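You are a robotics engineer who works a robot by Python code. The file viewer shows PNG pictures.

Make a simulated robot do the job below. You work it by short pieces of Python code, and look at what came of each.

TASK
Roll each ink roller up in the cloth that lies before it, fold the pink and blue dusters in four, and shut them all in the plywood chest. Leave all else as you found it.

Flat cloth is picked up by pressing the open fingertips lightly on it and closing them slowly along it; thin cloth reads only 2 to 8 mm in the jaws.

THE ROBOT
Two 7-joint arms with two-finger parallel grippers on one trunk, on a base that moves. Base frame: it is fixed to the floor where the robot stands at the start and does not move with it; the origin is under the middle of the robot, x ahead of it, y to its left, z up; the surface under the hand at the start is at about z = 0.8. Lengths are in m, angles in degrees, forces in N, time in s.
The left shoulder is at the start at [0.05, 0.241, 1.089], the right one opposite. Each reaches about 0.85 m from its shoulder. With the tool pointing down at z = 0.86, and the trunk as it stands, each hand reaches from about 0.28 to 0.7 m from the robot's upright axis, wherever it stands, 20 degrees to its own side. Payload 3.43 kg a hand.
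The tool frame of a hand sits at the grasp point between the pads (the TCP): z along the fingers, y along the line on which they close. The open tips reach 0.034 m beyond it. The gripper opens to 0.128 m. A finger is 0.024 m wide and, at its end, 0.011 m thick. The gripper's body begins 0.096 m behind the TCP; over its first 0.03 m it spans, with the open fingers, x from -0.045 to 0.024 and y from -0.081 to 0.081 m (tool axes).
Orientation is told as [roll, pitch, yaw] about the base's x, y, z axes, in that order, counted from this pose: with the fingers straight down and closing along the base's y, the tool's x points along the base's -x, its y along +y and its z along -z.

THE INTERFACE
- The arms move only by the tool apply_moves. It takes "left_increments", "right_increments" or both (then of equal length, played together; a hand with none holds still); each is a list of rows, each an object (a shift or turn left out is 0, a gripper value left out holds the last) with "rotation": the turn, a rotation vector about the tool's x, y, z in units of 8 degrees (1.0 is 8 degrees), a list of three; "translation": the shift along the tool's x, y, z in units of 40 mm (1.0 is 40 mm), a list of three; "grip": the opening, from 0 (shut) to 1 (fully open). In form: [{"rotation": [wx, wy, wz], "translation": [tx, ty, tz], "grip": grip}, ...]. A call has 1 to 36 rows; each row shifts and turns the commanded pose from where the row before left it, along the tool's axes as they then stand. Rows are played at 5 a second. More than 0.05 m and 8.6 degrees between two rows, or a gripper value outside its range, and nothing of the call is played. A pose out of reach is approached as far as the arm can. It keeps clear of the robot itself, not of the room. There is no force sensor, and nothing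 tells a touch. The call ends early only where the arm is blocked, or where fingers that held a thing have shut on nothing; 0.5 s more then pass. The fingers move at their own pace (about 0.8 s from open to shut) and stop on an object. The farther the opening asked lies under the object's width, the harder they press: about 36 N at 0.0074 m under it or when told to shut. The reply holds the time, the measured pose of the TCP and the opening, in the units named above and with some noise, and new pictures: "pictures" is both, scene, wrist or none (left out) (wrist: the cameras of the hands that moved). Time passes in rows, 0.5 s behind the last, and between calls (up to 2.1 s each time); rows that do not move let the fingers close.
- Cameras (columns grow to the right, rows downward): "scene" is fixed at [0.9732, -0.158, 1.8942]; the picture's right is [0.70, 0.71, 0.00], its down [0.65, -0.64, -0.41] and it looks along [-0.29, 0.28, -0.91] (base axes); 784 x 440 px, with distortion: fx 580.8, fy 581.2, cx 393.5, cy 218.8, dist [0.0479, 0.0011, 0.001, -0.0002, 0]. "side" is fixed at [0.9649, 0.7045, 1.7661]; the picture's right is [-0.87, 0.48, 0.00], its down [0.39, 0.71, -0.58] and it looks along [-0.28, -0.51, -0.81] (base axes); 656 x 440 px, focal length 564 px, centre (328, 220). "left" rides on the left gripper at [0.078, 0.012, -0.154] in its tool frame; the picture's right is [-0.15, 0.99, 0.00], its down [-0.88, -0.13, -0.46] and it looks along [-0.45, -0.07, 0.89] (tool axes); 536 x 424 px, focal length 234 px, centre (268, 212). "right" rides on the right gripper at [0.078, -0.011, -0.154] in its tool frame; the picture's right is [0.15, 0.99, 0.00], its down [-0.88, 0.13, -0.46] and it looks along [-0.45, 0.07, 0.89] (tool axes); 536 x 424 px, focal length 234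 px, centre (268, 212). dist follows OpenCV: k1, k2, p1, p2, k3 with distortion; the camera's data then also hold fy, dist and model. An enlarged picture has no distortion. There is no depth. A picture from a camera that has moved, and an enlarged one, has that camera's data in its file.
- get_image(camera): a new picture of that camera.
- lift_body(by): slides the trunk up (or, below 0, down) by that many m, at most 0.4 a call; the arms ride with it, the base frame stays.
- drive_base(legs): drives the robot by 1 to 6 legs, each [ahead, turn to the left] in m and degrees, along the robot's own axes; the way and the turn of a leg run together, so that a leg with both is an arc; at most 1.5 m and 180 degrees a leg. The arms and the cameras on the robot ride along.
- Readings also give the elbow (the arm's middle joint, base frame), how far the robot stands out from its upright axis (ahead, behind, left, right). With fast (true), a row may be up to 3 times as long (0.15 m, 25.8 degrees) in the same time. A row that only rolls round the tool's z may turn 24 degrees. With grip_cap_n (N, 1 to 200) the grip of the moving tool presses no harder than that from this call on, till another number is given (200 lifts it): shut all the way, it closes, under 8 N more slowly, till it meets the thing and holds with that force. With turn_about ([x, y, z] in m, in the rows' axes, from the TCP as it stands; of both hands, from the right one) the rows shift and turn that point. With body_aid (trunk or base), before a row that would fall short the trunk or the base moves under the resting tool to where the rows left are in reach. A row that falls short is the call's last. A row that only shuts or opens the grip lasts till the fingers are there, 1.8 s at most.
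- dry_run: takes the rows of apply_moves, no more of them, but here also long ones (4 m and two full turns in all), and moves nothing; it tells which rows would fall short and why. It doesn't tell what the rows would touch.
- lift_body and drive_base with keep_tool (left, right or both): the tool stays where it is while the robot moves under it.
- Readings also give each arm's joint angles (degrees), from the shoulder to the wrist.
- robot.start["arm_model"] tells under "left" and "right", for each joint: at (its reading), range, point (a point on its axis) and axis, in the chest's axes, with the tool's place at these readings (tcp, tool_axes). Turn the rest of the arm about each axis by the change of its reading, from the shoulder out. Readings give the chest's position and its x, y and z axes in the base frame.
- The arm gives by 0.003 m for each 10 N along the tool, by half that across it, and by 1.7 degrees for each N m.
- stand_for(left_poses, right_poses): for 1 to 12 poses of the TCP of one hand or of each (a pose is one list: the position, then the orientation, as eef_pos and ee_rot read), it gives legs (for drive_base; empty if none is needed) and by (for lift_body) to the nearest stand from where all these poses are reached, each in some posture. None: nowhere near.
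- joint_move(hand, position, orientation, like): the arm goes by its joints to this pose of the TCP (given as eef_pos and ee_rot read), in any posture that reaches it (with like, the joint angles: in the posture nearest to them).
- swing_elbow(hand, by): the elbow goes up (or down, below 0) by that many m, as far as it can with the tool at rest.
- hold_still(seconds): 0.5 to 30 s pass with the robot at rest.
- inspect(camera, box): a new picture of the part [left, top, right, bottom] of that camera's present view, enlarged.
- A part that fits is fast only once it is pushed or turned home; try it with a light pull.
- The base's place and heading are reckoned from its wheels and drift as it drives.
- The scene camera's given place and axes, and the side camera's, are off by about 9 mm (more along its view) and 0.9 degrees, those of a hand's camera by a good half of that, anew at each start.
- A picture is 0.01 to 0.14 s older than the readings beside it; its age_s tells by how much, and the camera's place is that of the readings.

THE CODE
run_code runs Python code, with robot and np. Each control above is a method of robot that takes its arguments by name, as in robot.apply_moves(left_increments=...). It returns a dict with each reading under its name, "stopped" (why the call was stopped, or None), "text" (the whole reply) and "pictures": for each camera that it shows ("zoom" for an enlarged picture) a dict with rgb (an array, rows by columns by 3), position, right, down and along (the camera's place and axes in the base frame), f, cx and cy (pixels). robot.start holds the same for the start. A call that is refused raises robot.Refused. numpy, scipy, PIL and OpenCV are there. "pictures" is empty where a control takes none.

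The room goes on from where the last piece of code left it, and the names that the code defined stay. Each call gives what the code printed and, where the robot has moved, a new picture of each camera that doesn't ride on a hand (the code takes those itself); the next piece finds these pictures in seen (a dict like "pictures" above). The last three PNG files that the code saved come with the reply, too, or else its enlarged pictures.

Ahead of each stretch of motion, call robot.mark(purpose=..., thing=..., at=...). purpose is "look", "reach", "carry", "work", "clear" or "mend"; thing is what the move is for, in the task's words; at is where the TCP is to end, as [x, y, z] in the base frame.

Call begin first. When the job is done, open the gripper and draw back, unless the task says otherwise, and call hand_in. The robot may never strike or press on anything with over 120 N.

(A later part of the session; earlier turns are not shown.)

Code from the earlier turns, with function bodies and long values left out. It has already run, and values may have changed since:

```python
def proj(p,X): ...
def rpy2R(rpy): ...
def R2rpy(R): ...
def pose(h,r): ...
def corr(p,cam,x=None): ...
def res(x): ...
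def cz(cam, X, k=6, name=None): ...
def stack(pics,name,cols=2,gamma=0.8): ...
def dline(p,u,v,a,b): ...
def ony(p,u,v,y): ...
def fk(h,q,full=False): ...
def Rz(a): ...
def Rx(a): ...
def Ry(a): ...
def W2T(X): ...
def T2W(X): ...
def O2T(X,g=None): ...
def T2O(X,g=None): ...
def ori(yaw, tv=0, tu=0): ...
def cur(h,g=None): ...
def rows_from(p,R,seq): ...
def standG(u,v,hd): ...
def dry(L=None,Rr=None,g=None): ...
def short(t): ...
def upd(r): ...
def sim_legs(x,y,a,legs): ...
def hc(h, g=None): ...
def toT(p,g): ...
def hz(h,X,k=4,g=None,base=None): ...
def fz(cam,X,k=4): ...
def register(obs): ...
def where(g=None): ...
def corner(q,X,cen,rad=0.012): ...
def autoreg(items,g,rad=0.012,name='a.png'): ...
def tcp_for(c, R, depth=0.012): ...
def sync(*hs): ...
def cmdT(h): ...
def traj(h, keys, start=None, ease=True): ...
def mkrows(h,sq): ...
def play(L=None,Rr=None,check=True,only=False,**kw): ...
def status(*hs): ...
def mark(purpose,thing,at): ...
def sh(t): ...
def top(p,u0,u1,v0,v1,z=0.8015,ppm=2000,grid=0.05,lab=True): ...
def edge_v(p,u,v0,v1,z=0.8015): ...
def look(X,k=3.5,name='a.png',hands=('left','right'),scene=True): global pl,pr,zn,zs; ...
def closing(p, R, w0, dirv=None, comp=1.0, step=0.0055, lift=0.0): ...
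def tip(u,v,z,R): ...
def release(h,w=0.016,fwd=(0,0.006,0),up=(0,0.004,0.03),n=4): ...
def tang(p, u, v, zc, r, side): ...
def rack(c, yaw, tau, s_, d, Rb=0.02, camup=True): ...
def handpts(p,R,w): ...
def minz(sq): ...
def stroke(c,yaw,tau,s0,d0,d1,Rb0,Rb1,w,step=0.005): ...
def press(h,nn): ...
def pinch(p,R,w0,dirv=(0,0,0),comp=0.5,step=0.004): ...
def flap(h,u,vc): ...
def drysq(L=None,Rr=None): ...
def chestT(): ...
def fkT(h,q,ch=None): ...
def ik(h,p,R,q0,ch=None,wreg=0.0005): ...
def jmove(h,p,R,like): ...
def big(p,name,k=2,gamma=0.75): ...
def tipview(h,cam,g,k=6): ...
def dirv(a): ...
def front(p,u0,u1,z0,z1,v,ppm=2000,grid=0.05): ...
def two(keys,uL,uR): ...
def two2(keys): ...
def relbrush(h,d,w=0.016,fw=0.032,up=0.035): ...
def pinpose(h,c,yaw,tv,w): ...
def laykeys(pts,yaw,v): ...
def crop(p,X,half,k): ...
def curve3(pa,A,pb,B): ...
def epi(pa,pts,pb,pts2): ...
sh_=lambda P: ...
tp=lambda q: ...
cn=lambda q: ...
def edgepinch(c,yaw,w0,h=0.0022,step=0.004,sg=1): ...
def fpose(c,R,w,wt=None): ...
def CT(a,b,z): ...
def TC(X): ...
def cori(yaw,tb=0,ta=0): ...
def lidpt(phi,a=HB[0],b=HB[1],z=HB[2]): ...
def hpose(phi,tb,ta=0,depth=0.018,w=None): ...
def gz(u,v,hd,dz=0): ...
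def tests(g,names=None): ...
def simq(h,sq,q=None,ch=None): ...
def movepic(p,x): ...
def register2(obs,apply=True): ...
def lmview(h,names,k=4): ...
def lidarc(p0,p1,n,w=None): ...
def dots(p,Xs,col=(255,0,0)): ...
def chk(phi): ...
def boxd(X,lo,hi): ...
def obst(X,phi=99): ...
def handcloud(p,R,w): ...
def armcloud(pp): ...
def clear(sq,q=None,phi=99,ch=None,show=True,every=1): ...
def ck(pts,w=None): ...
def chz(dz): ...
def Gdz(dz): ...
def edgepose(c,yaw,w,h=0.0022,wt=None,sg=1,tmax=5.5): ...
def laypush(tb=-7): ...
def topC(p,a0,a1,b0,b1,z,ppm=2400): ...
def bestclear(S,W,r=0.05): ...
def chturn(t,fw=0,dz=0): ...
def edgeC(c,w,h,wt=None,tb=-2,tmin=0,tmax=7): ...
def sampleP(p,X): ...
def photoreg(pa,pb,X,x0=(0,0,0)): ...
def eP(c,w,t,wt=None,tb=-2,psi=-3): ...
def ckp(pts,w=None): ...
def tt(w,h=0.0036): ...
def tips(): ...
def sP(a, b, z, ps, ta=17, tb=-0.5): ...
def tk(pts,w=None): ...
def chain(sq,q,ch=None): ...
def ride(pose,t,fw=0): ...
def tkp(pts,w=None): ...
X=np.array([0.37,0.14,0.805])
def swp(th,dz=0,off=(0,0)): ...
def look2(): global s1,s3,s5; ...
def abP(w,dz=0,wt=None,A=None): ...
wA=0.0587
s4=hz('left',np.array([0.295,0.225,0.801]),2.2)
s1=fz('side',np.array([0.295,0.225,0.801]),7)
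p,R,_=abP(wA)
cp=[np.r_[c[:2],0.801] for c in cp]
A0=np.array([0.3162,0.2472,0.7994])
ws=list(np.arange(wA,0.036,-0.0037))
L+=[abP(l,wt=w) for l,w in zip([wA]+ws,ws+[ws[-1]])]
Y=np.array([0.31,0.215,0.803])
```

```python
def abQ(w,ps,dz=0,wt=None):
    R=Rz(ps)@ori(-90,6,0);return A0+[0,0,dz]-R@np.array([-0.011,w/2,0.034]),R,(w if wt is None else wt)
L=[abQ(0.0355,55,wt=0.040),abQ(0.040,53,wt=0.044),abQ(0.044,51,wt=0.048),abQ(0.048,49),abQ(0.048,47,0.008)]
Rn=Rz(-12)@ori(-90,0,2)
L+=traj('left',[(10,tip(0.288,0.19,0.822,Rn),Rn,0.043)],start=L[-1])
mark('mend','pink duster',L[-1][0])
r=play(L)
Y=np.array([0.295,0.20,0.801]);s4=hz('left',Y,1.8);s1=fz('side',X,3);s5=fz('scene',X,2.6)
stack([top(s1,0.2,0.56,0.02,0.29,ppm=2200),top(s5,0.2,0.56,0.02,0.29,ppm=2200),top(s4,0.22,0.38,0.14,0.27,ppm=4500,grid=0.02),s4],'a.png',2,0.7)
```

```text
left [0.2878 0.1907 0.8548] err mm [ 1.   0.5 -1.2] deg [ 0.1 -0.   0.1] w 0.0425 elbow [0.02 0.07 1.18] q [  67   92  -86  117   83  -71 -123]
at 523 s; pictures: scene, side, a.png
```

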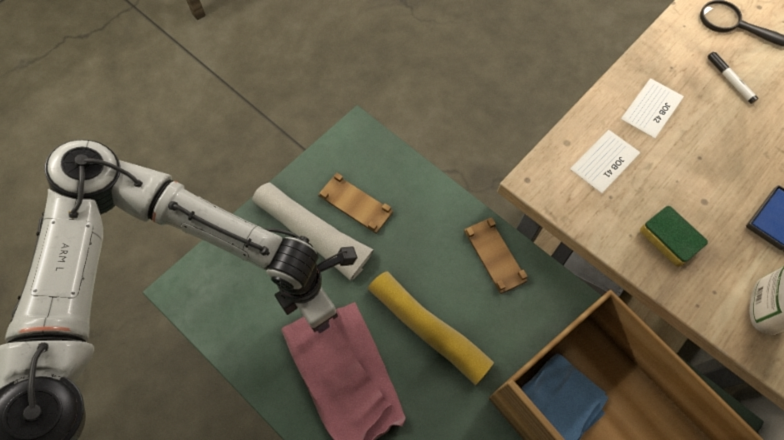

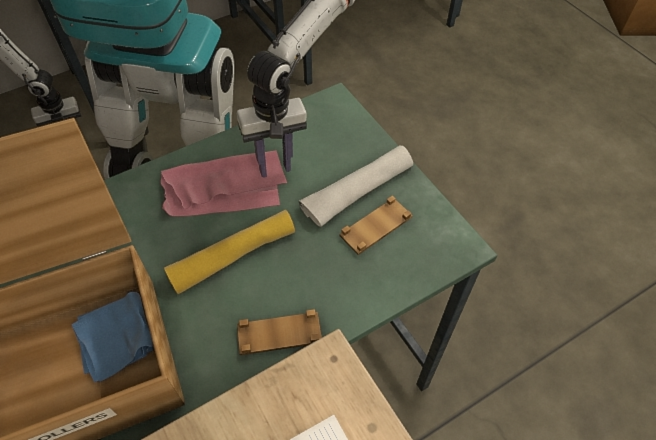

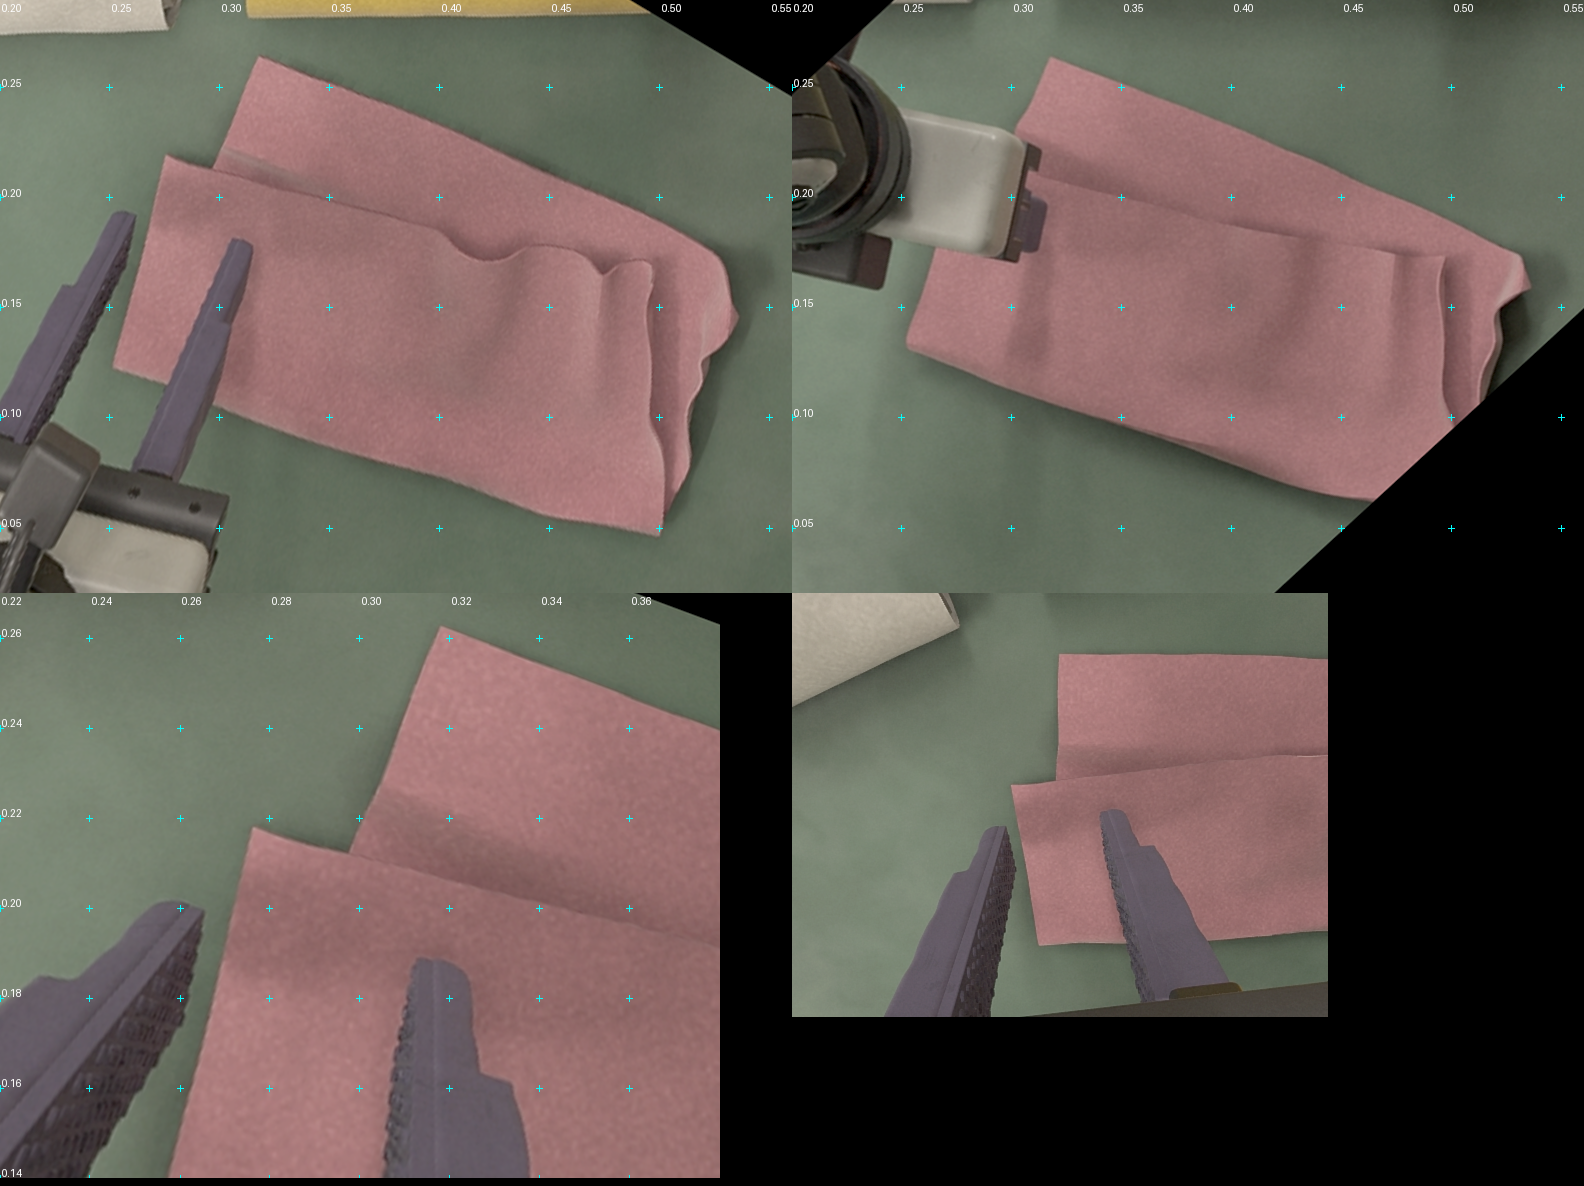

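```python
def eT(c,w,t,ps,wt=None,tb=0):
    R=Rz(ps)@ori(-90,tb,t);return np.array(c)-R@np.array([0,(w/2+0.0055),0.034]),R,(w if wt is None else wt)
ps=-13.5;n_=Rz(ps)@[1,0,0];t_=Rz(ps)@[0,1,0];w0=0.0425
c=np.array([0.2763,0.218,0.7998])+n_*0.0455-t_*0.024
L=traj('left',[(3,*eT(c+[0,0,0.005],w0,1.9,ps)[:2],0.043),(2,*eT(c,w0,1.9,ps)[:2],0.043)])
ws=[0.043,0.039,0.035,0.031,0.027,0.023,0.019,0.015,0.012,0,0,0];lag=[w0,w0]+ws[1:9]+[0.006,0.003];ts=[1.9,1.9,2,2.1,2.1,1.3,0.4,0,0,0,0,0]
dz=[0]*9+[0.0004,0.0008,0.0014]
L+=[eT(c+[0,0,d],l,t,ps,wt=w) for w,l,t,d in zip(ws,lag,ts,dz)]
mark('mend','pink duster',L[-1][0])
r=play(L)
stack([hz('left',Y,3),fz('side',Y,7)],'a.png',2,0.7)
```

```text
left [0.3087 0.1865 0.8362] err mm [0.6 0.8 1. ] deg [ 0.2 -0.  -0.1] w 0.0091 elbow [0.04 0.09 1.17] q [  66   86  -87  116   79  -72 -119]
at 527 s; pictures: scene, side, a.png
```

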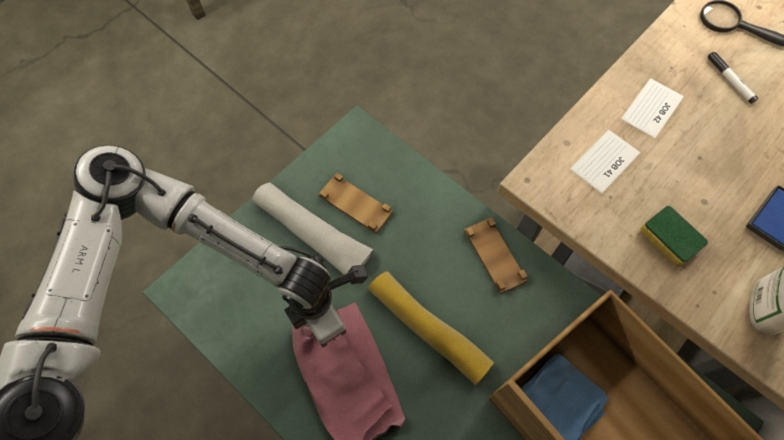

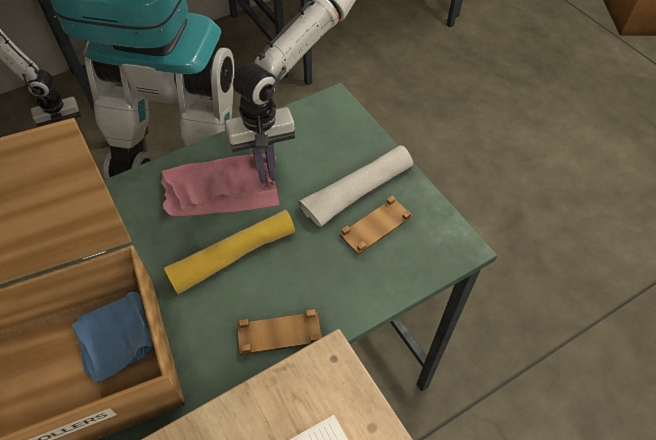

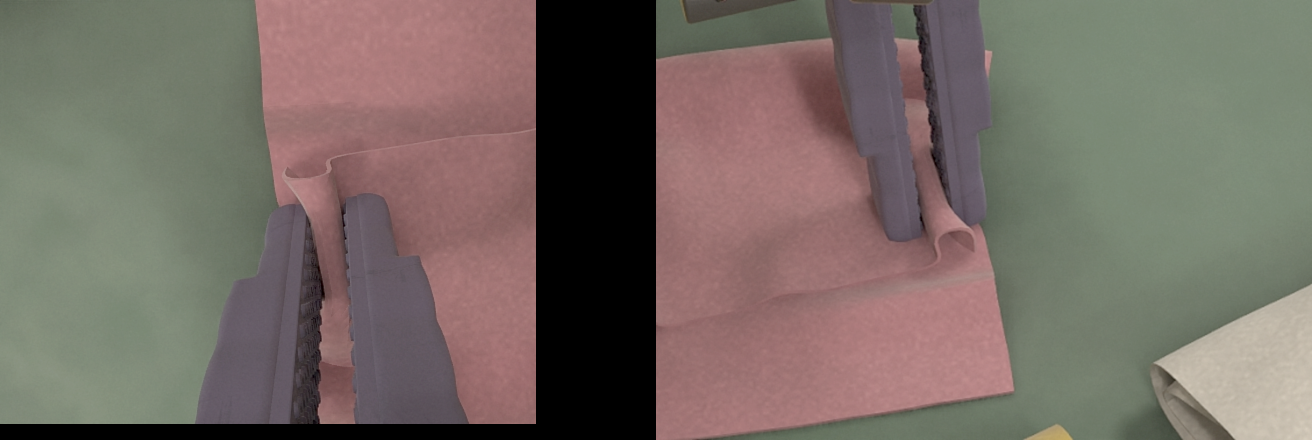

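```python
K=tkp([(3,0.312,0.182,0.835,-14,0,0),(4,0.326,0.181,0.879,-17,0,0),(4,0.338,0.207,0.858,-21,0,0),(4,0.3425,0.2245,0.822,-22.3,0,0)],0)
L=traj('left',K)
mark('mend','pink duster',L[-1][0])
r=play(L)
Y=np.array([0.32,0.22,0.801]);s4=hz('left',Y,1.5);s1=fz('side',X,3);s5=fz('scene',X,2.6)
stack([top(s1,0.2,0.56,0.02,0.29,ppm=2200),top(s5,0.2,0.56,0.02,0.29,ppm=2200),s1,s4],'a.png',2,0.7)
```

```text
left [0.343  0.2251 0.8551] err mm [ 0.5  0.6 -0.9] deg [ 0.   0.1 -0.2] w 0.0089 elbow [0.07 0.12 1.16] q [  72   79  -86  107   82  -77 -131]
at 531 s; pictures: scene, side, a.png
```

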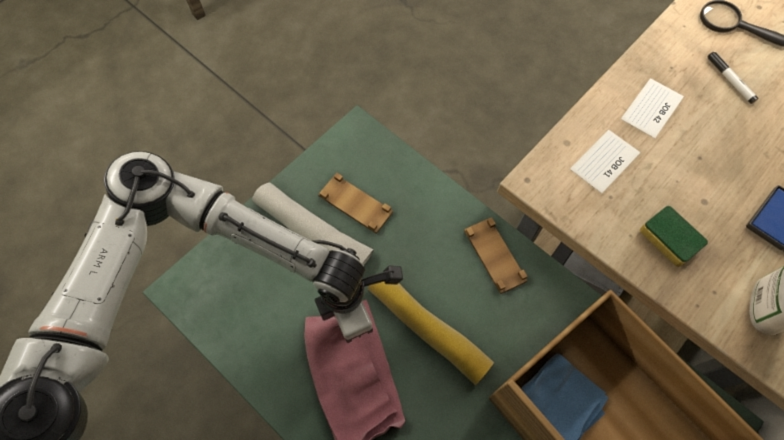

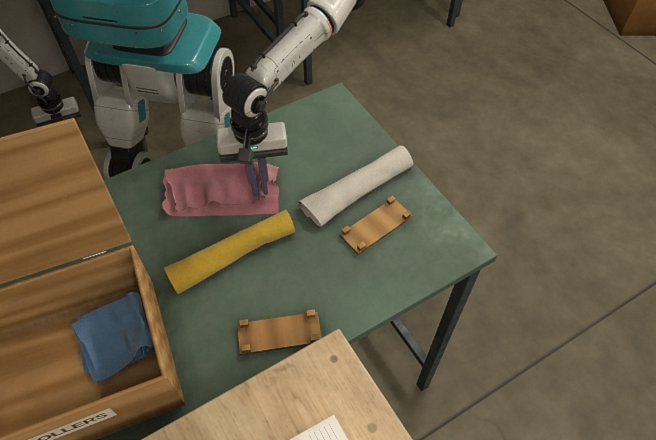

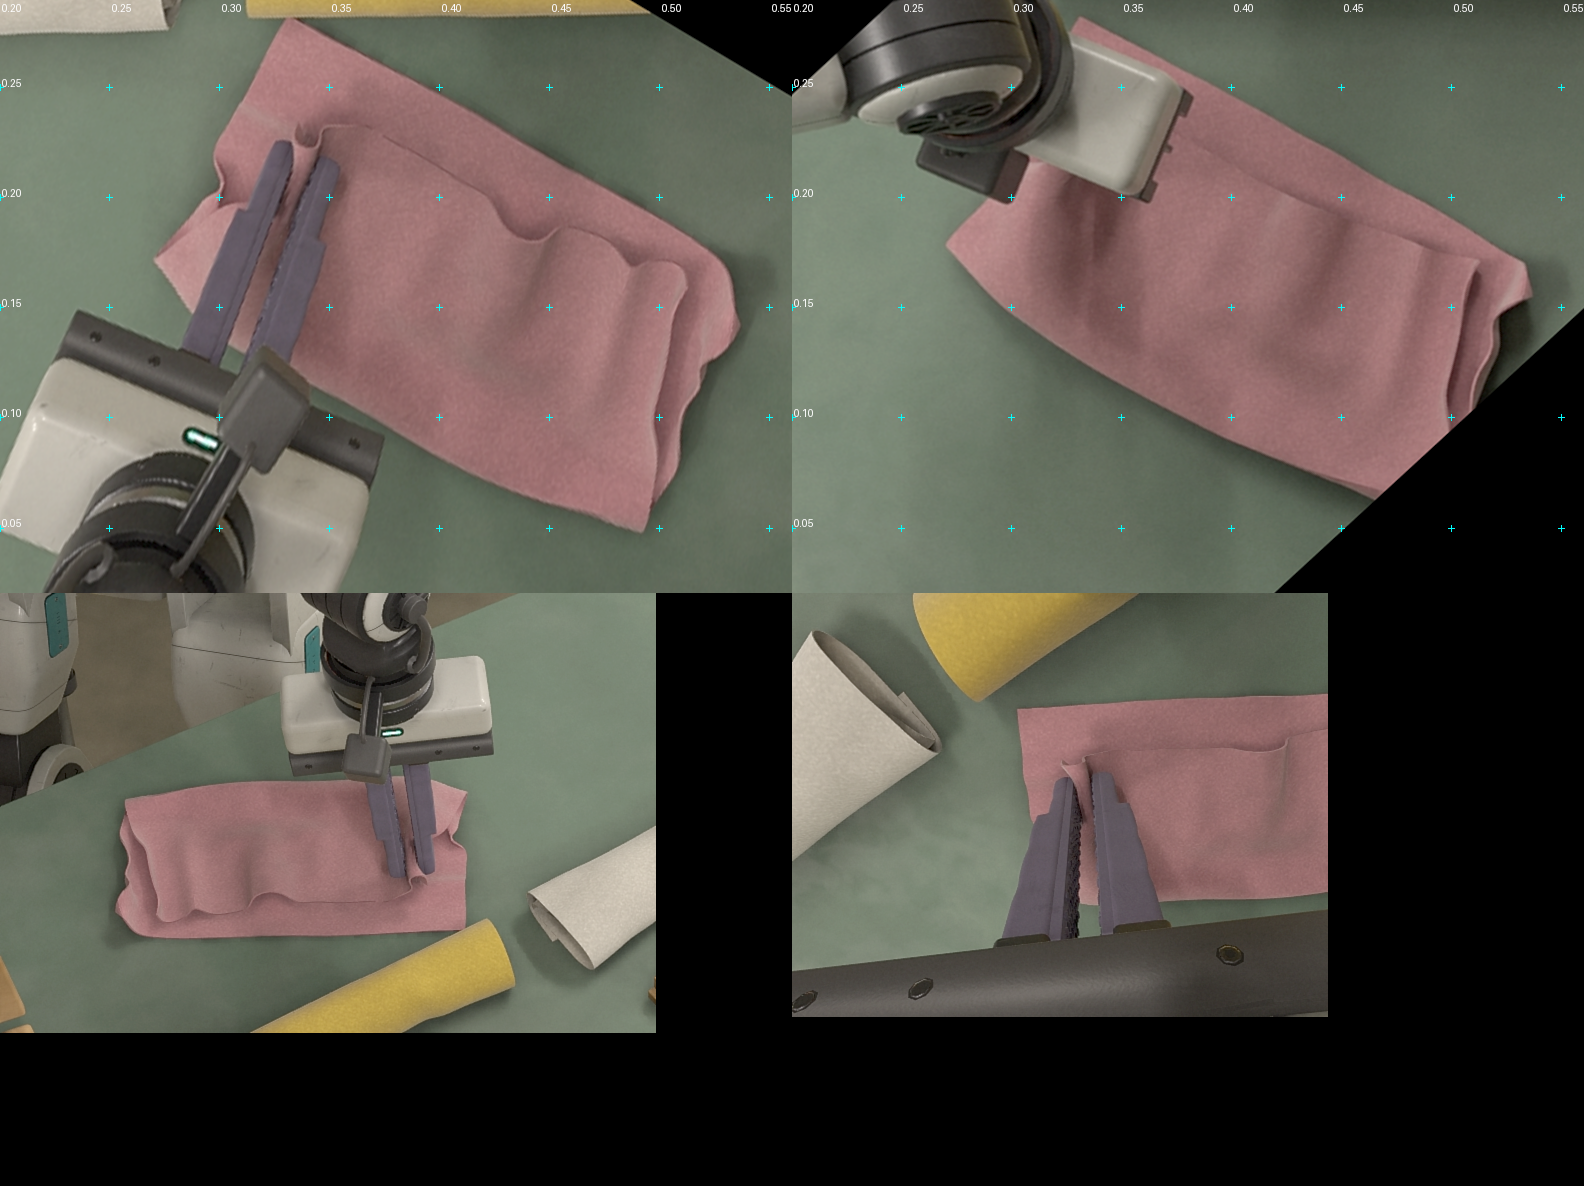

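```python
n4=Rz(-28)@[1,0,0];t4=Rz(-28)@[0,1,0];P0=np.array([0.343,0.225,0])
def kk(n,dn,dt,z,ps): X_=P0+n4*dn+t4*dt;return (n,X_[0],X_[1],z,ps,0,0)
K=tkp([kk(3,0.006,-0.015,0.862,-23),kk(3,0.018,-0.04,0.897,-25),kk(4,0.010,-0.006,0.869,-27),kk(4,0.002,0.0165,0.822,-28.5)],0)
L=traj('left',K)
mark('mend','pink duster',L[-1][0])
r=play(L)
Y=np.array([0.33,0.23,0.801]);s4=hz('left',Y,1.5);s1=fz('side',X,3);s5=fz('scene',X,2.6)
stack([top(s1,0.2,0.56,0.02,0.31,ppm=2200),top(s5,0.2,0.56,0.02,0.31,ppm=2200),s1,s4],'a.png',2,0.7)
```

```text
left [0.3524 0.2397 0.8553] err mm [-0.1  1.1 -0.7] deg [-0.  -0.1 -0.2] w 0.0084 elbow [0.08 0.12 1.16] q [  70   76  -84  103   82  -78 -139]
at 534 s; pictures: scene, side, a.png
```

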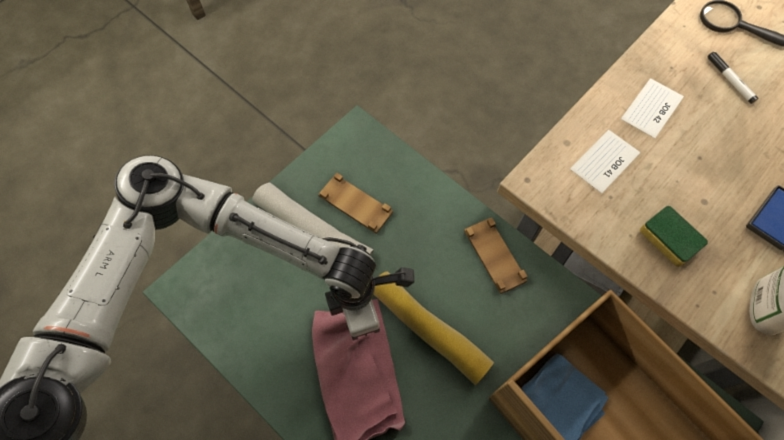

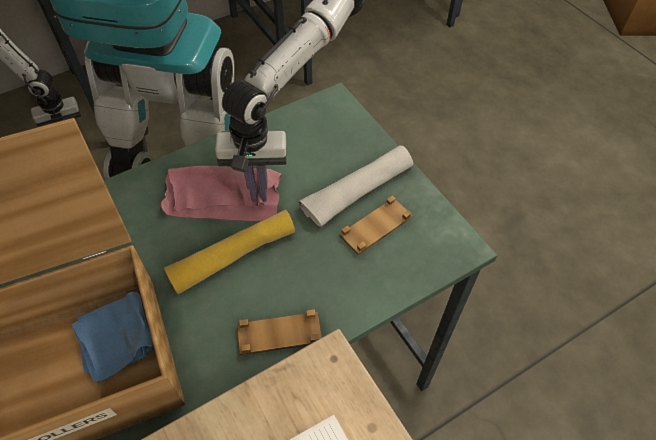

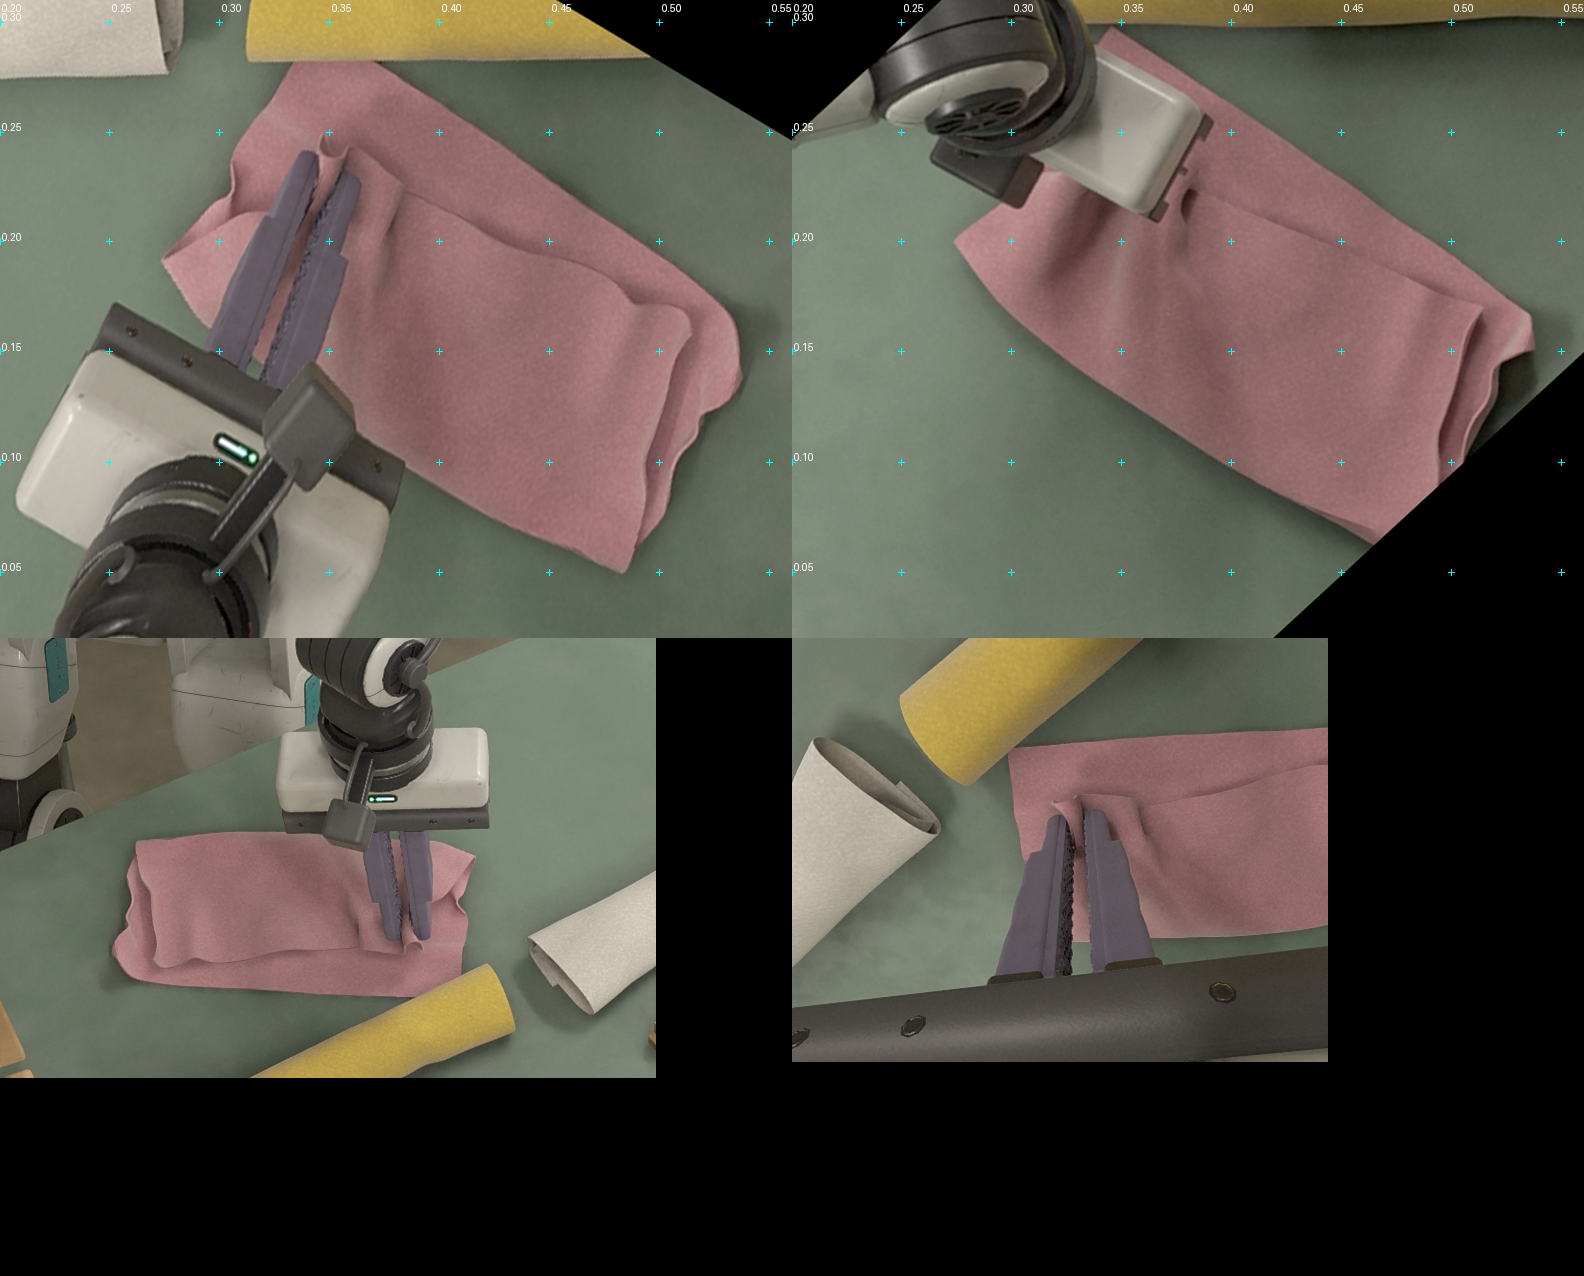

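```python
n4=Rz(-32)@[1,0,0];t4=Rz(-32)@[0,1,0];P0=np.array([0.3524,0.2397,0])
K=tkp([kk(3,-0.012,-0.002,0.818,-31)],0)+tkp([kk(3,-0.018,-0.002,0.820,-31)],0.05)+tkp([kk(2,-0.02,-0.008,0.842,-32)],0.055)+tkp([kk(3,-0.026,-0.018,0.845,-33)],0.05)
L=traj('left',K)
mark('mend','pink duster',L[-1][0])
r=play(L)
Y=np.array([0.32,0.24,0.801]);s4=hz('left',Y,1.5);s1=fz('side',X,3);s5=fz('scene',X,2.6)
stack([top(s1,0.2,0.56,0.02,0.31,ppm=2200),top(s4,0.24,0.42,0.16,0.31,ppm=4200,grid=0.02),s1,s4],'a.png',2,0.7)
```

```text
left [0.321  0.2384 0.8779] err mm [ 0.2  0.2 -1.1] deg [ 0.2 -0.2  0.1] w 0.0504 elbow [0.06 0.1  1.17] q [  70   82  -82  107   84  -80 -146]
at 537 s; pictures: scene, side, a.png
```

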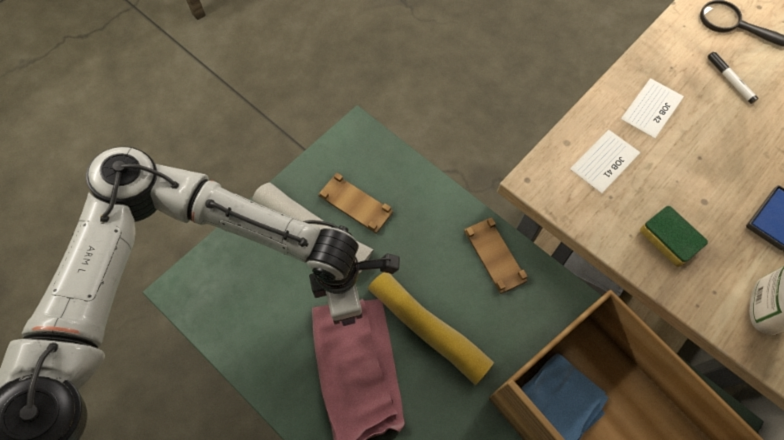

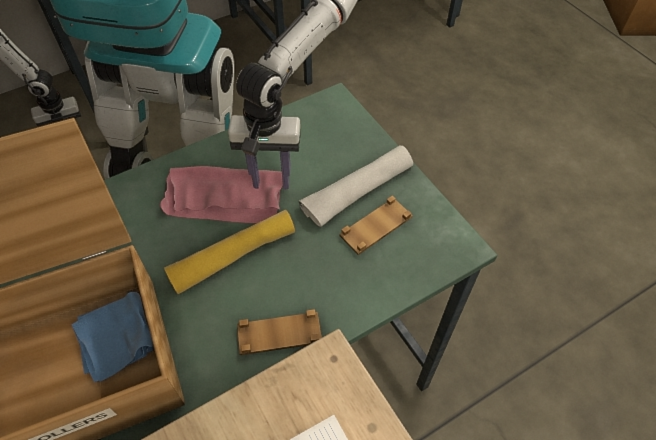

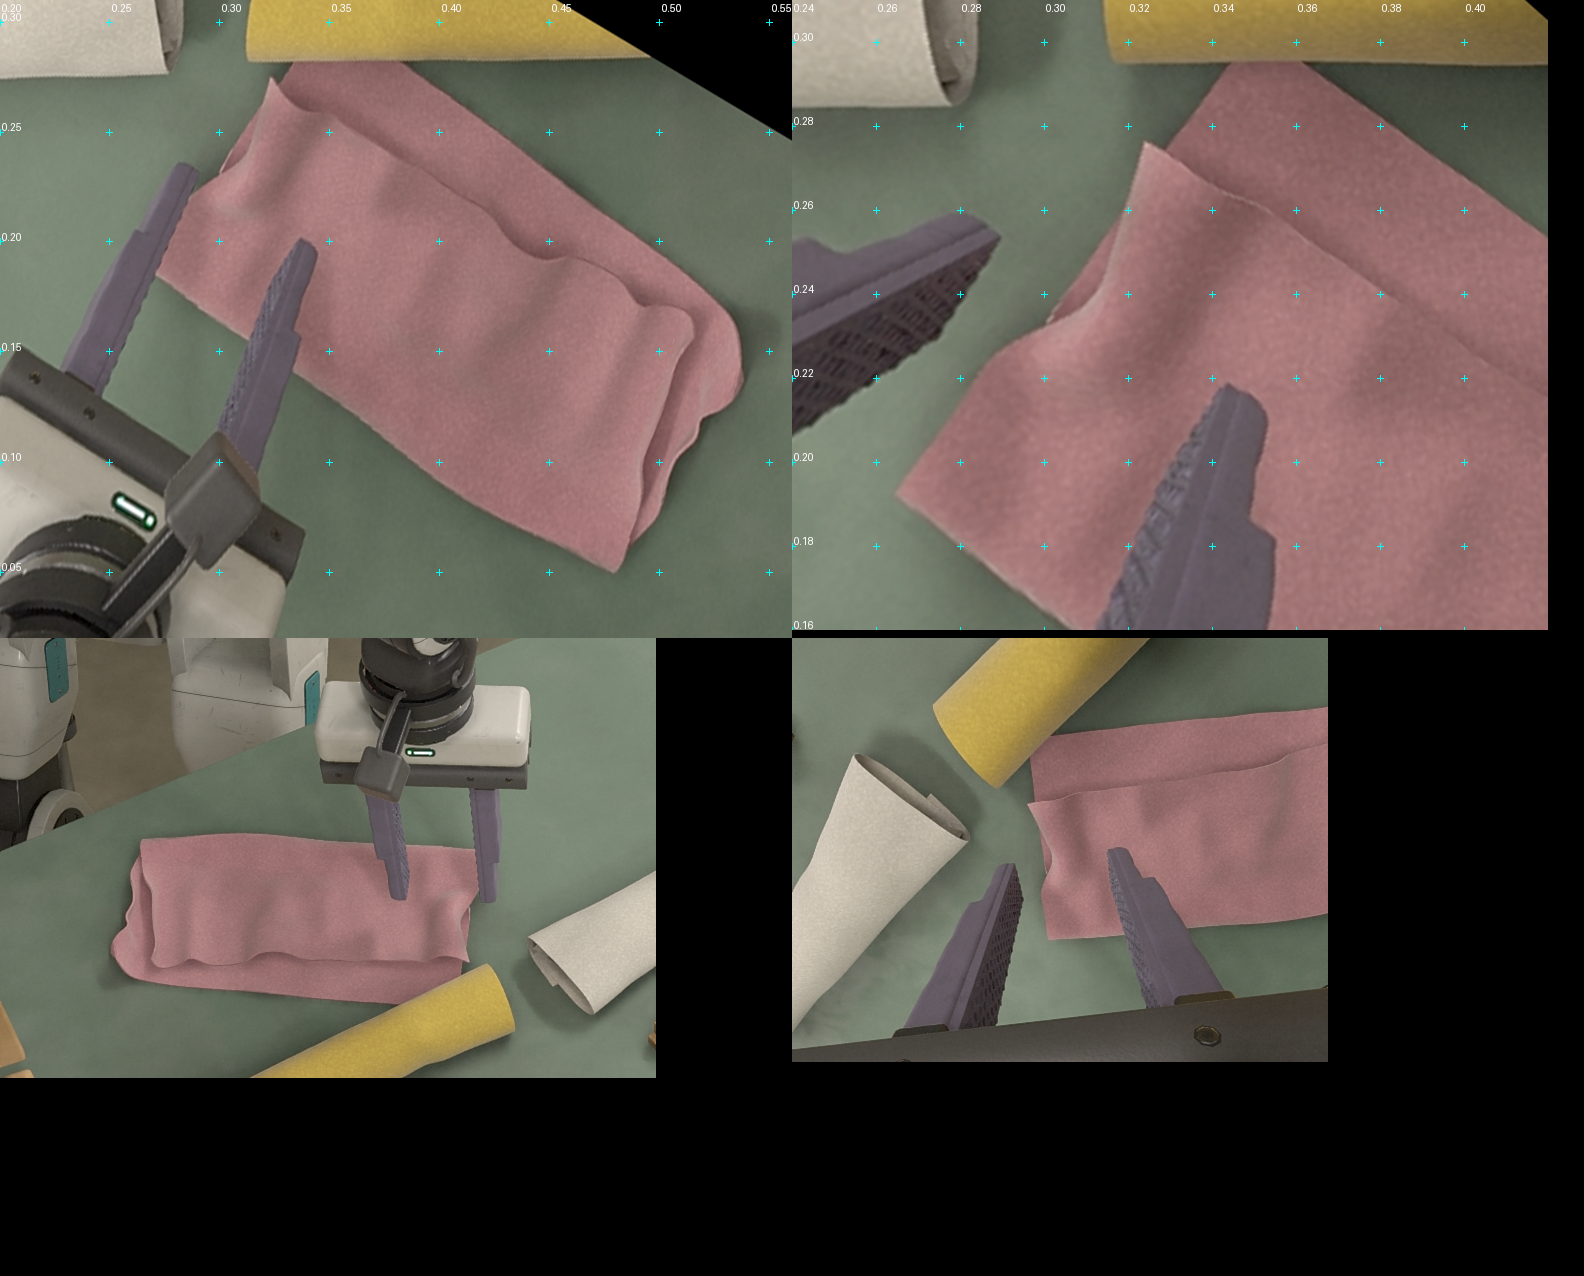

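```python
L=traj('left',tkp([(7,0.422,0.179,0.832,-32,0,0)],0.036))
mark('mend','pink duster',L[-1][0])
r=play(L)
Y=np.array([0.425,0.19,0.801]);s4=hz('left',Y,1.6);s1=fz('side',X,3);s5=fz('scene',X,2.6)
stack([top(s1,0.24,0.56,0.04,0.31,ppm=2400),top(s4,0.34,0.52,0.11,0.27,ppm=4200,grid=0.02),fz('side',Y,7),s4],'a.png',2,0.7)
```

```text
left [0.4228 0.1792 0.8651] err mm [ 0.8  0.2 -0.9] deg [ 0.4 -0.1  0.2] w 0.0355 elbow [0.13 0.14 1.15] q [  73   67  -85  111   80  -82 -125]
at 539 s; pictures: scene, side, a.png
```

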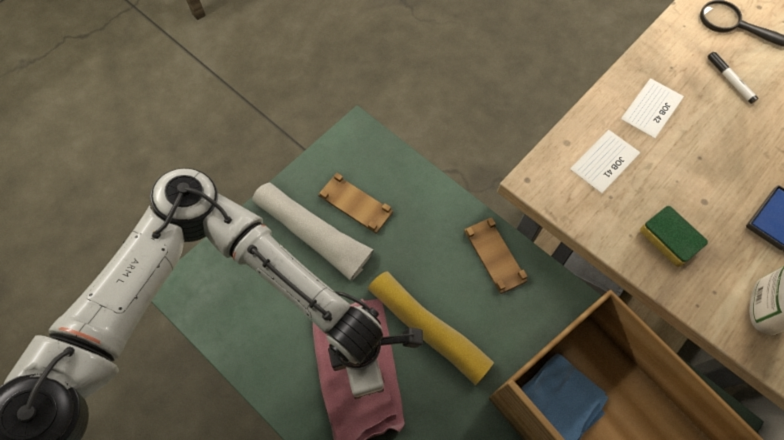

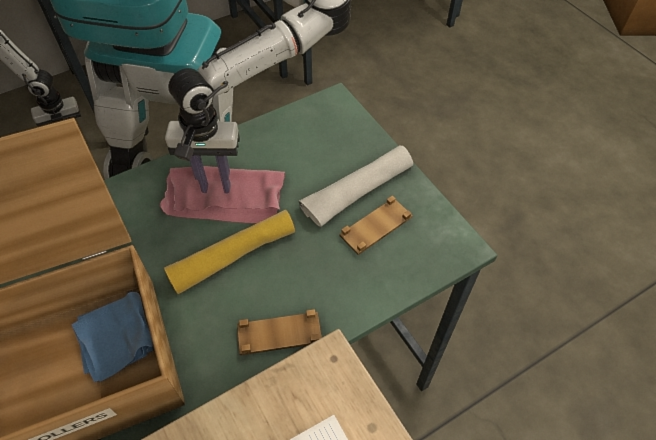

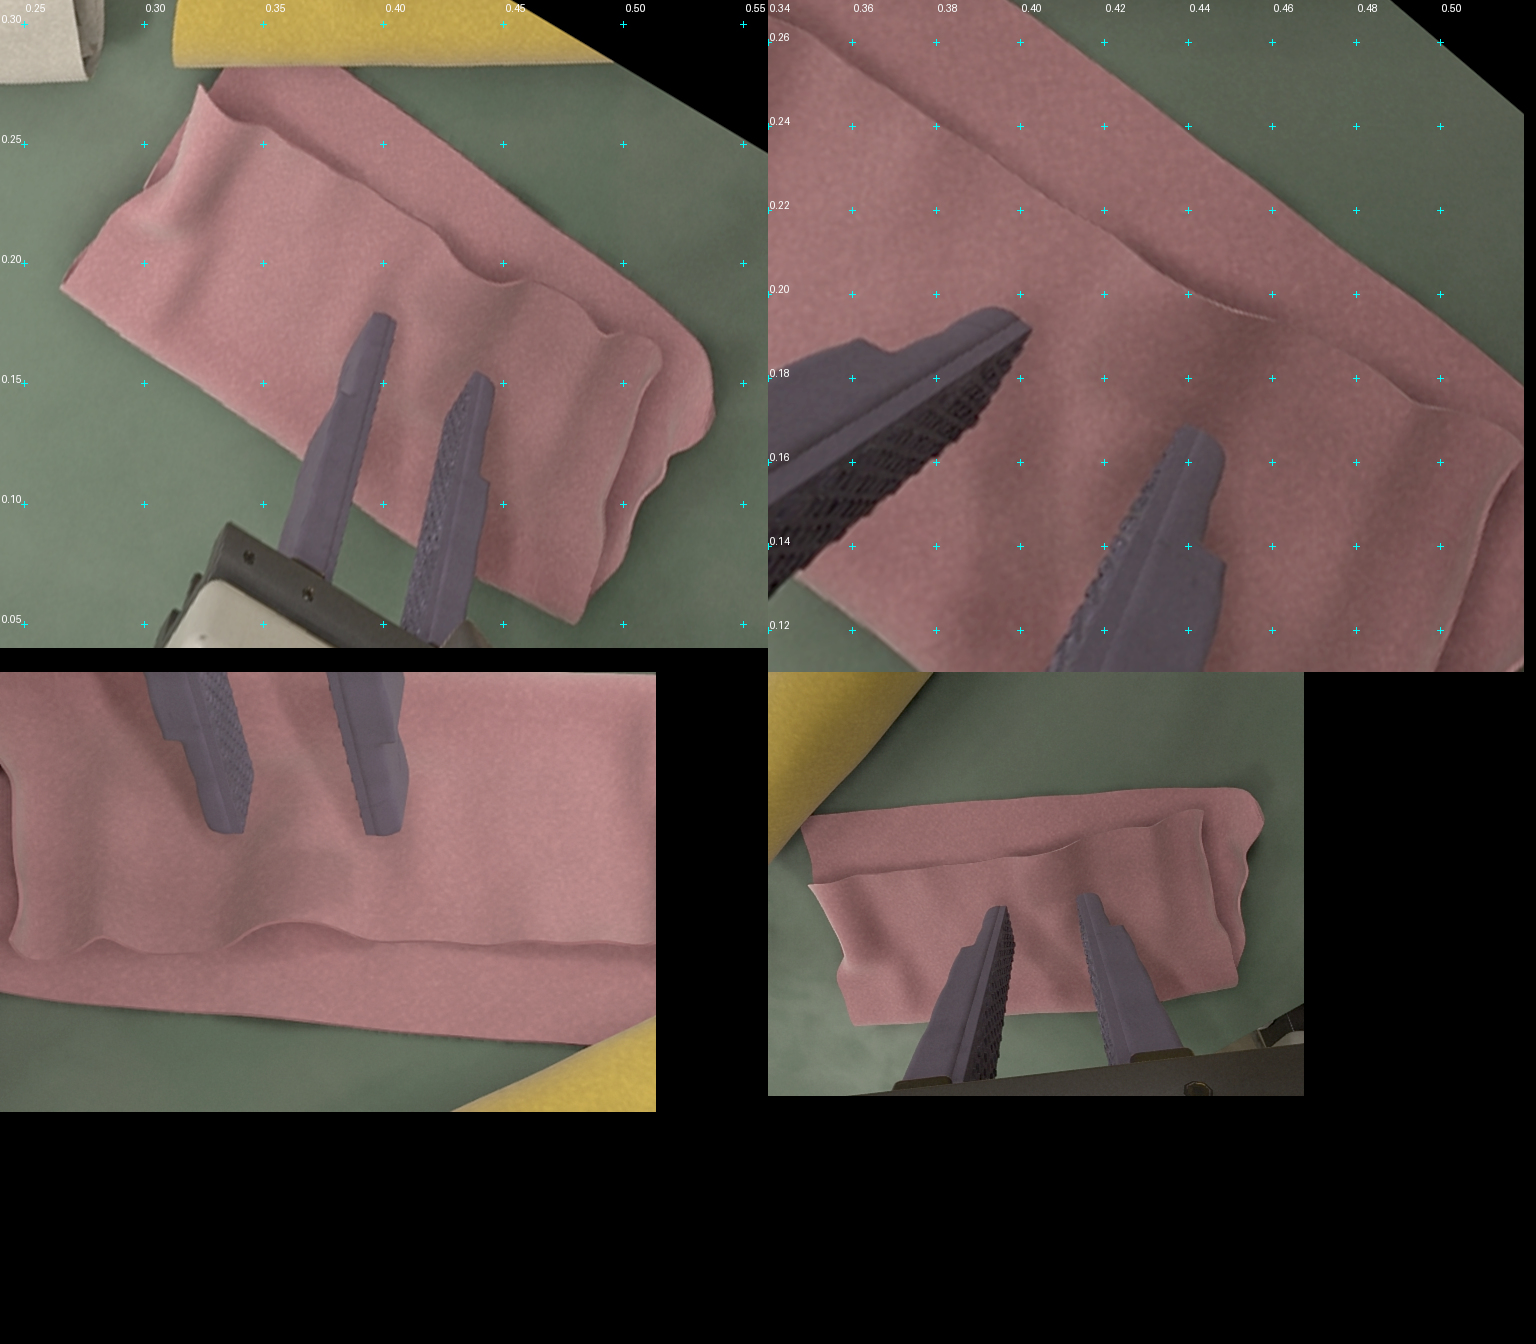

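```python
Rw=Rz(-28)@ori(-90,0,0);cw=np.array([0.4305,0.178,0.8005])
L=traj('left',[(3,tip(*(cw+[0,0,0.008]),Rw),Rw,0.0355),(2,tip(*cw,Rw),Rw,0.0355)])
for w,d in zip([0.0355,0.031,0.027,0.023,0.019,0.015,0.012,0,0,0],[0,0,0,0,0.0002,0.0006,0.001,0.0014,0.0018,0.002]): L.append((tip(*(cw+[0,0,d]),Rw),Rw,w))
mark('mend','pink duster',L[-1][0])
r=play(L)
s4=hz('left',Y,1.6);s1=fz('side',X,3)
stack([top(s1,0.24,0.56,0.04,0.31,ppm=2400),hz('left',Y+[0.01,0.01,0],4),fz('side',Y,7),s4],'a.png',2,0.7)
```

```text
left [0.4309 0.1786 0.8365] err mm [ 0.4  0.6 -0. ] deg [ 0.1 -0.  -0.1] w 0.0031 elbow [0.14 0.14 1.13] q [  70   64  -86  108   77  -79 -121]
at 548 s; pictures: scene, side, a.png
```

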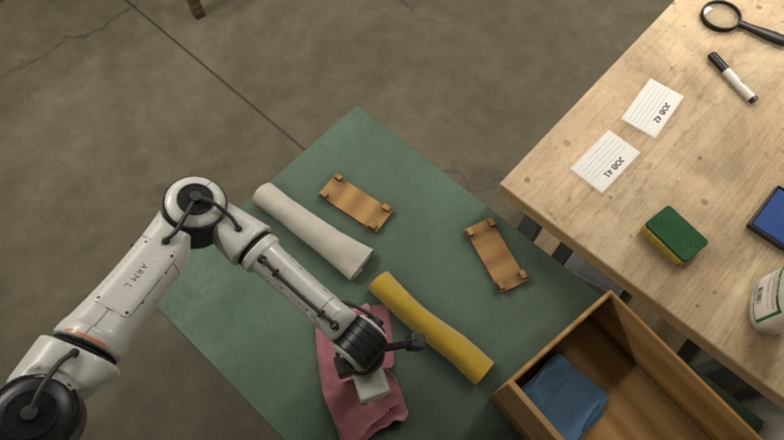

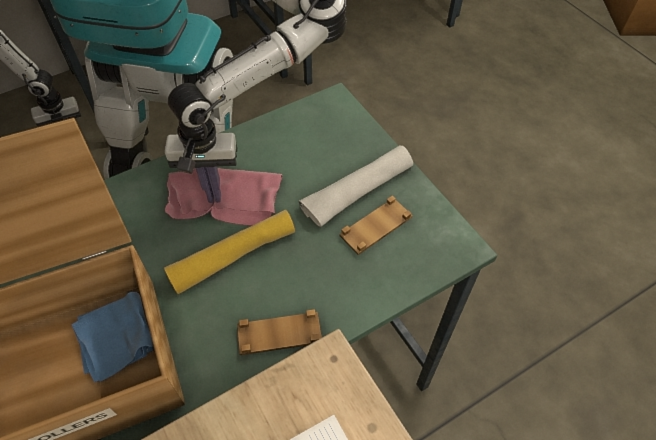

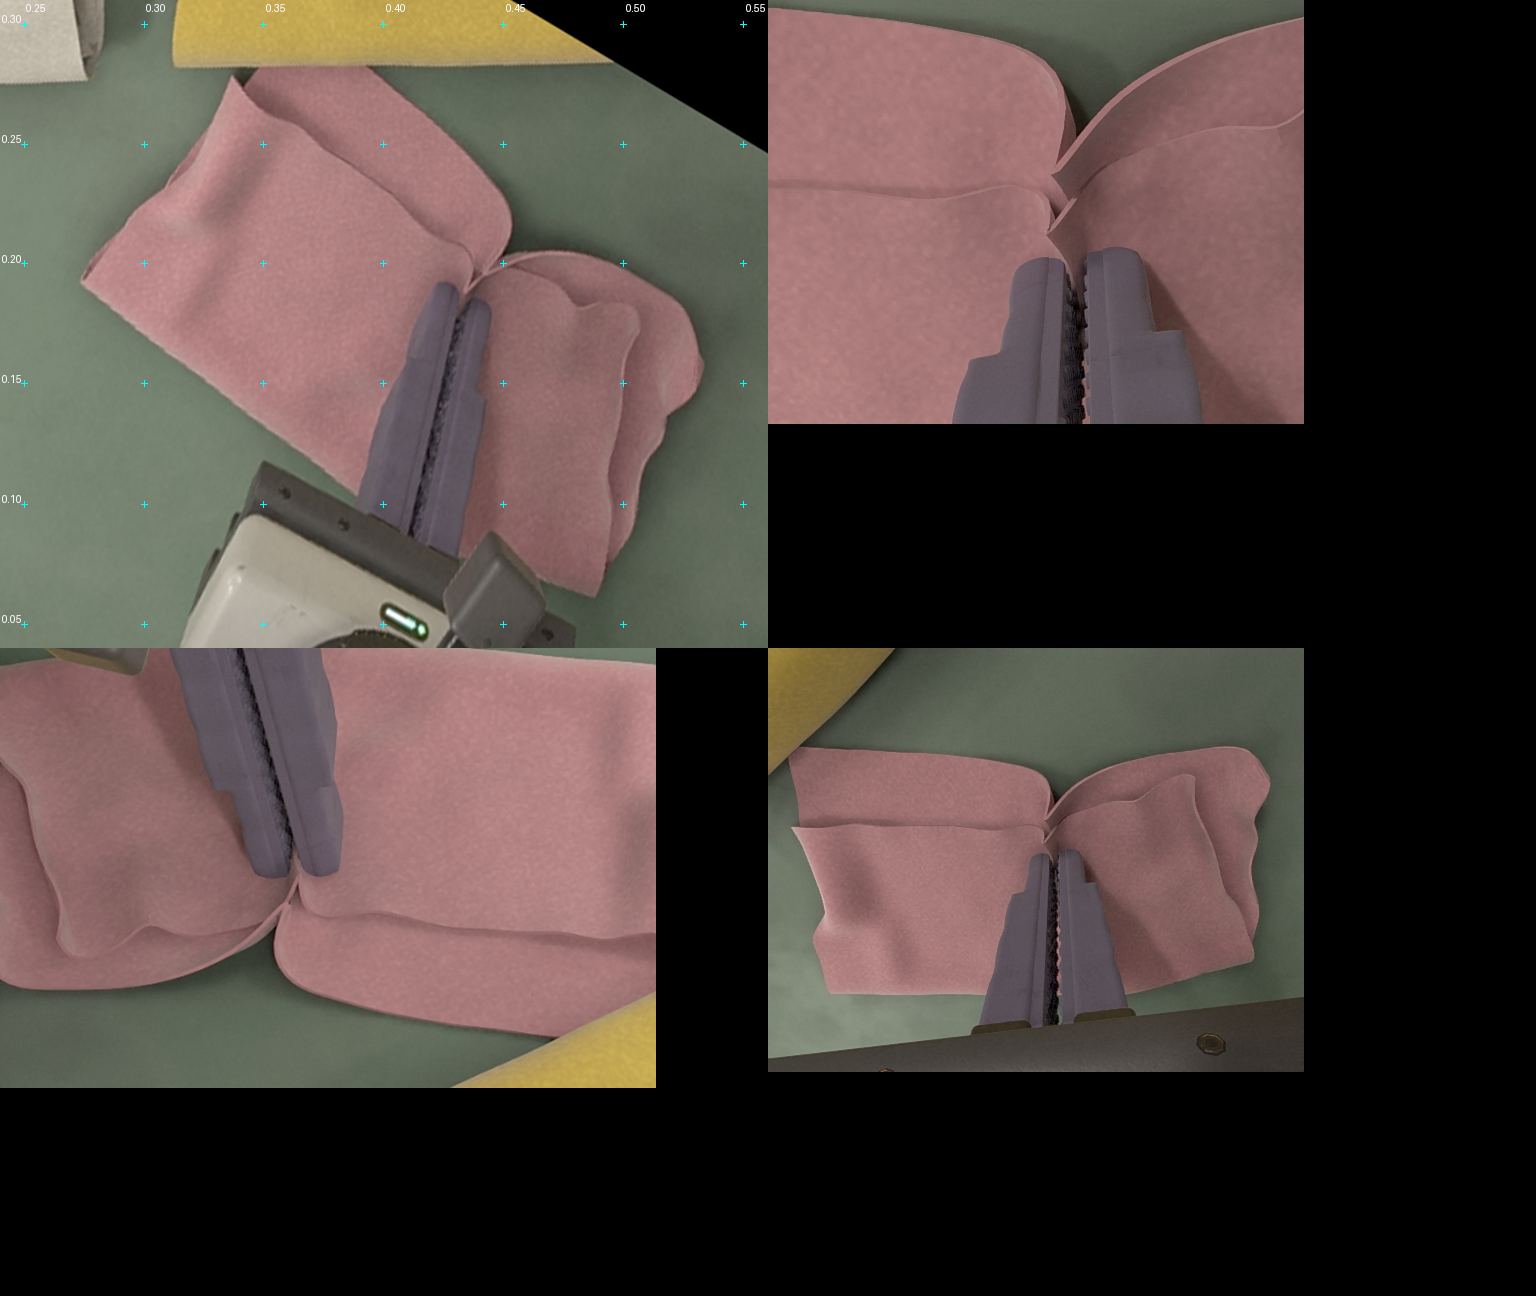

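```python
L=[]
for w,d in zip([0.012,0.016,0.021,0.026,0.031,0.036,0.039,0.039],[0.001,0.0002,0,0,0,0,0,0]): L.append((tip(*(cw+[0,0,d]),Rw),Rw,w))
Rs=Rz(0)@ori(-90,3,0)
L+=traj('left',[(2,tip(*(cw+[0,0,0.02]),Rw),Rw,0.039),(8,tip(0.30,0.235,0.85,Rs),Rs,0.03)],start=L[-1])
mark('mend','pink duster',L[-1][0])
r=play(L)
Y=np.array([0.305,0.24,0.801]);s4=hz('left',Y,2.2);s1=fz('side',X,3)
stack([top(s1,0.24,0.56,0.04,0.31,ppm=2400),top(s4,0.24,0.38,0.17,0.31,ppm=4600,grid=0.02),fz('side',Y,8),s4],'a.png',2,0.7)
```

```text
left [0.3004 0.2336 0.8833] err mm [ 0.4  0.4 -0.7] deg [-0.   0.  -0.1] w 0.0302 elbow [0.04 0.09 1.18] q [  69   87  -81  112   82  -78 -112]
at 552 s; pictures: scene, side, a.png
```

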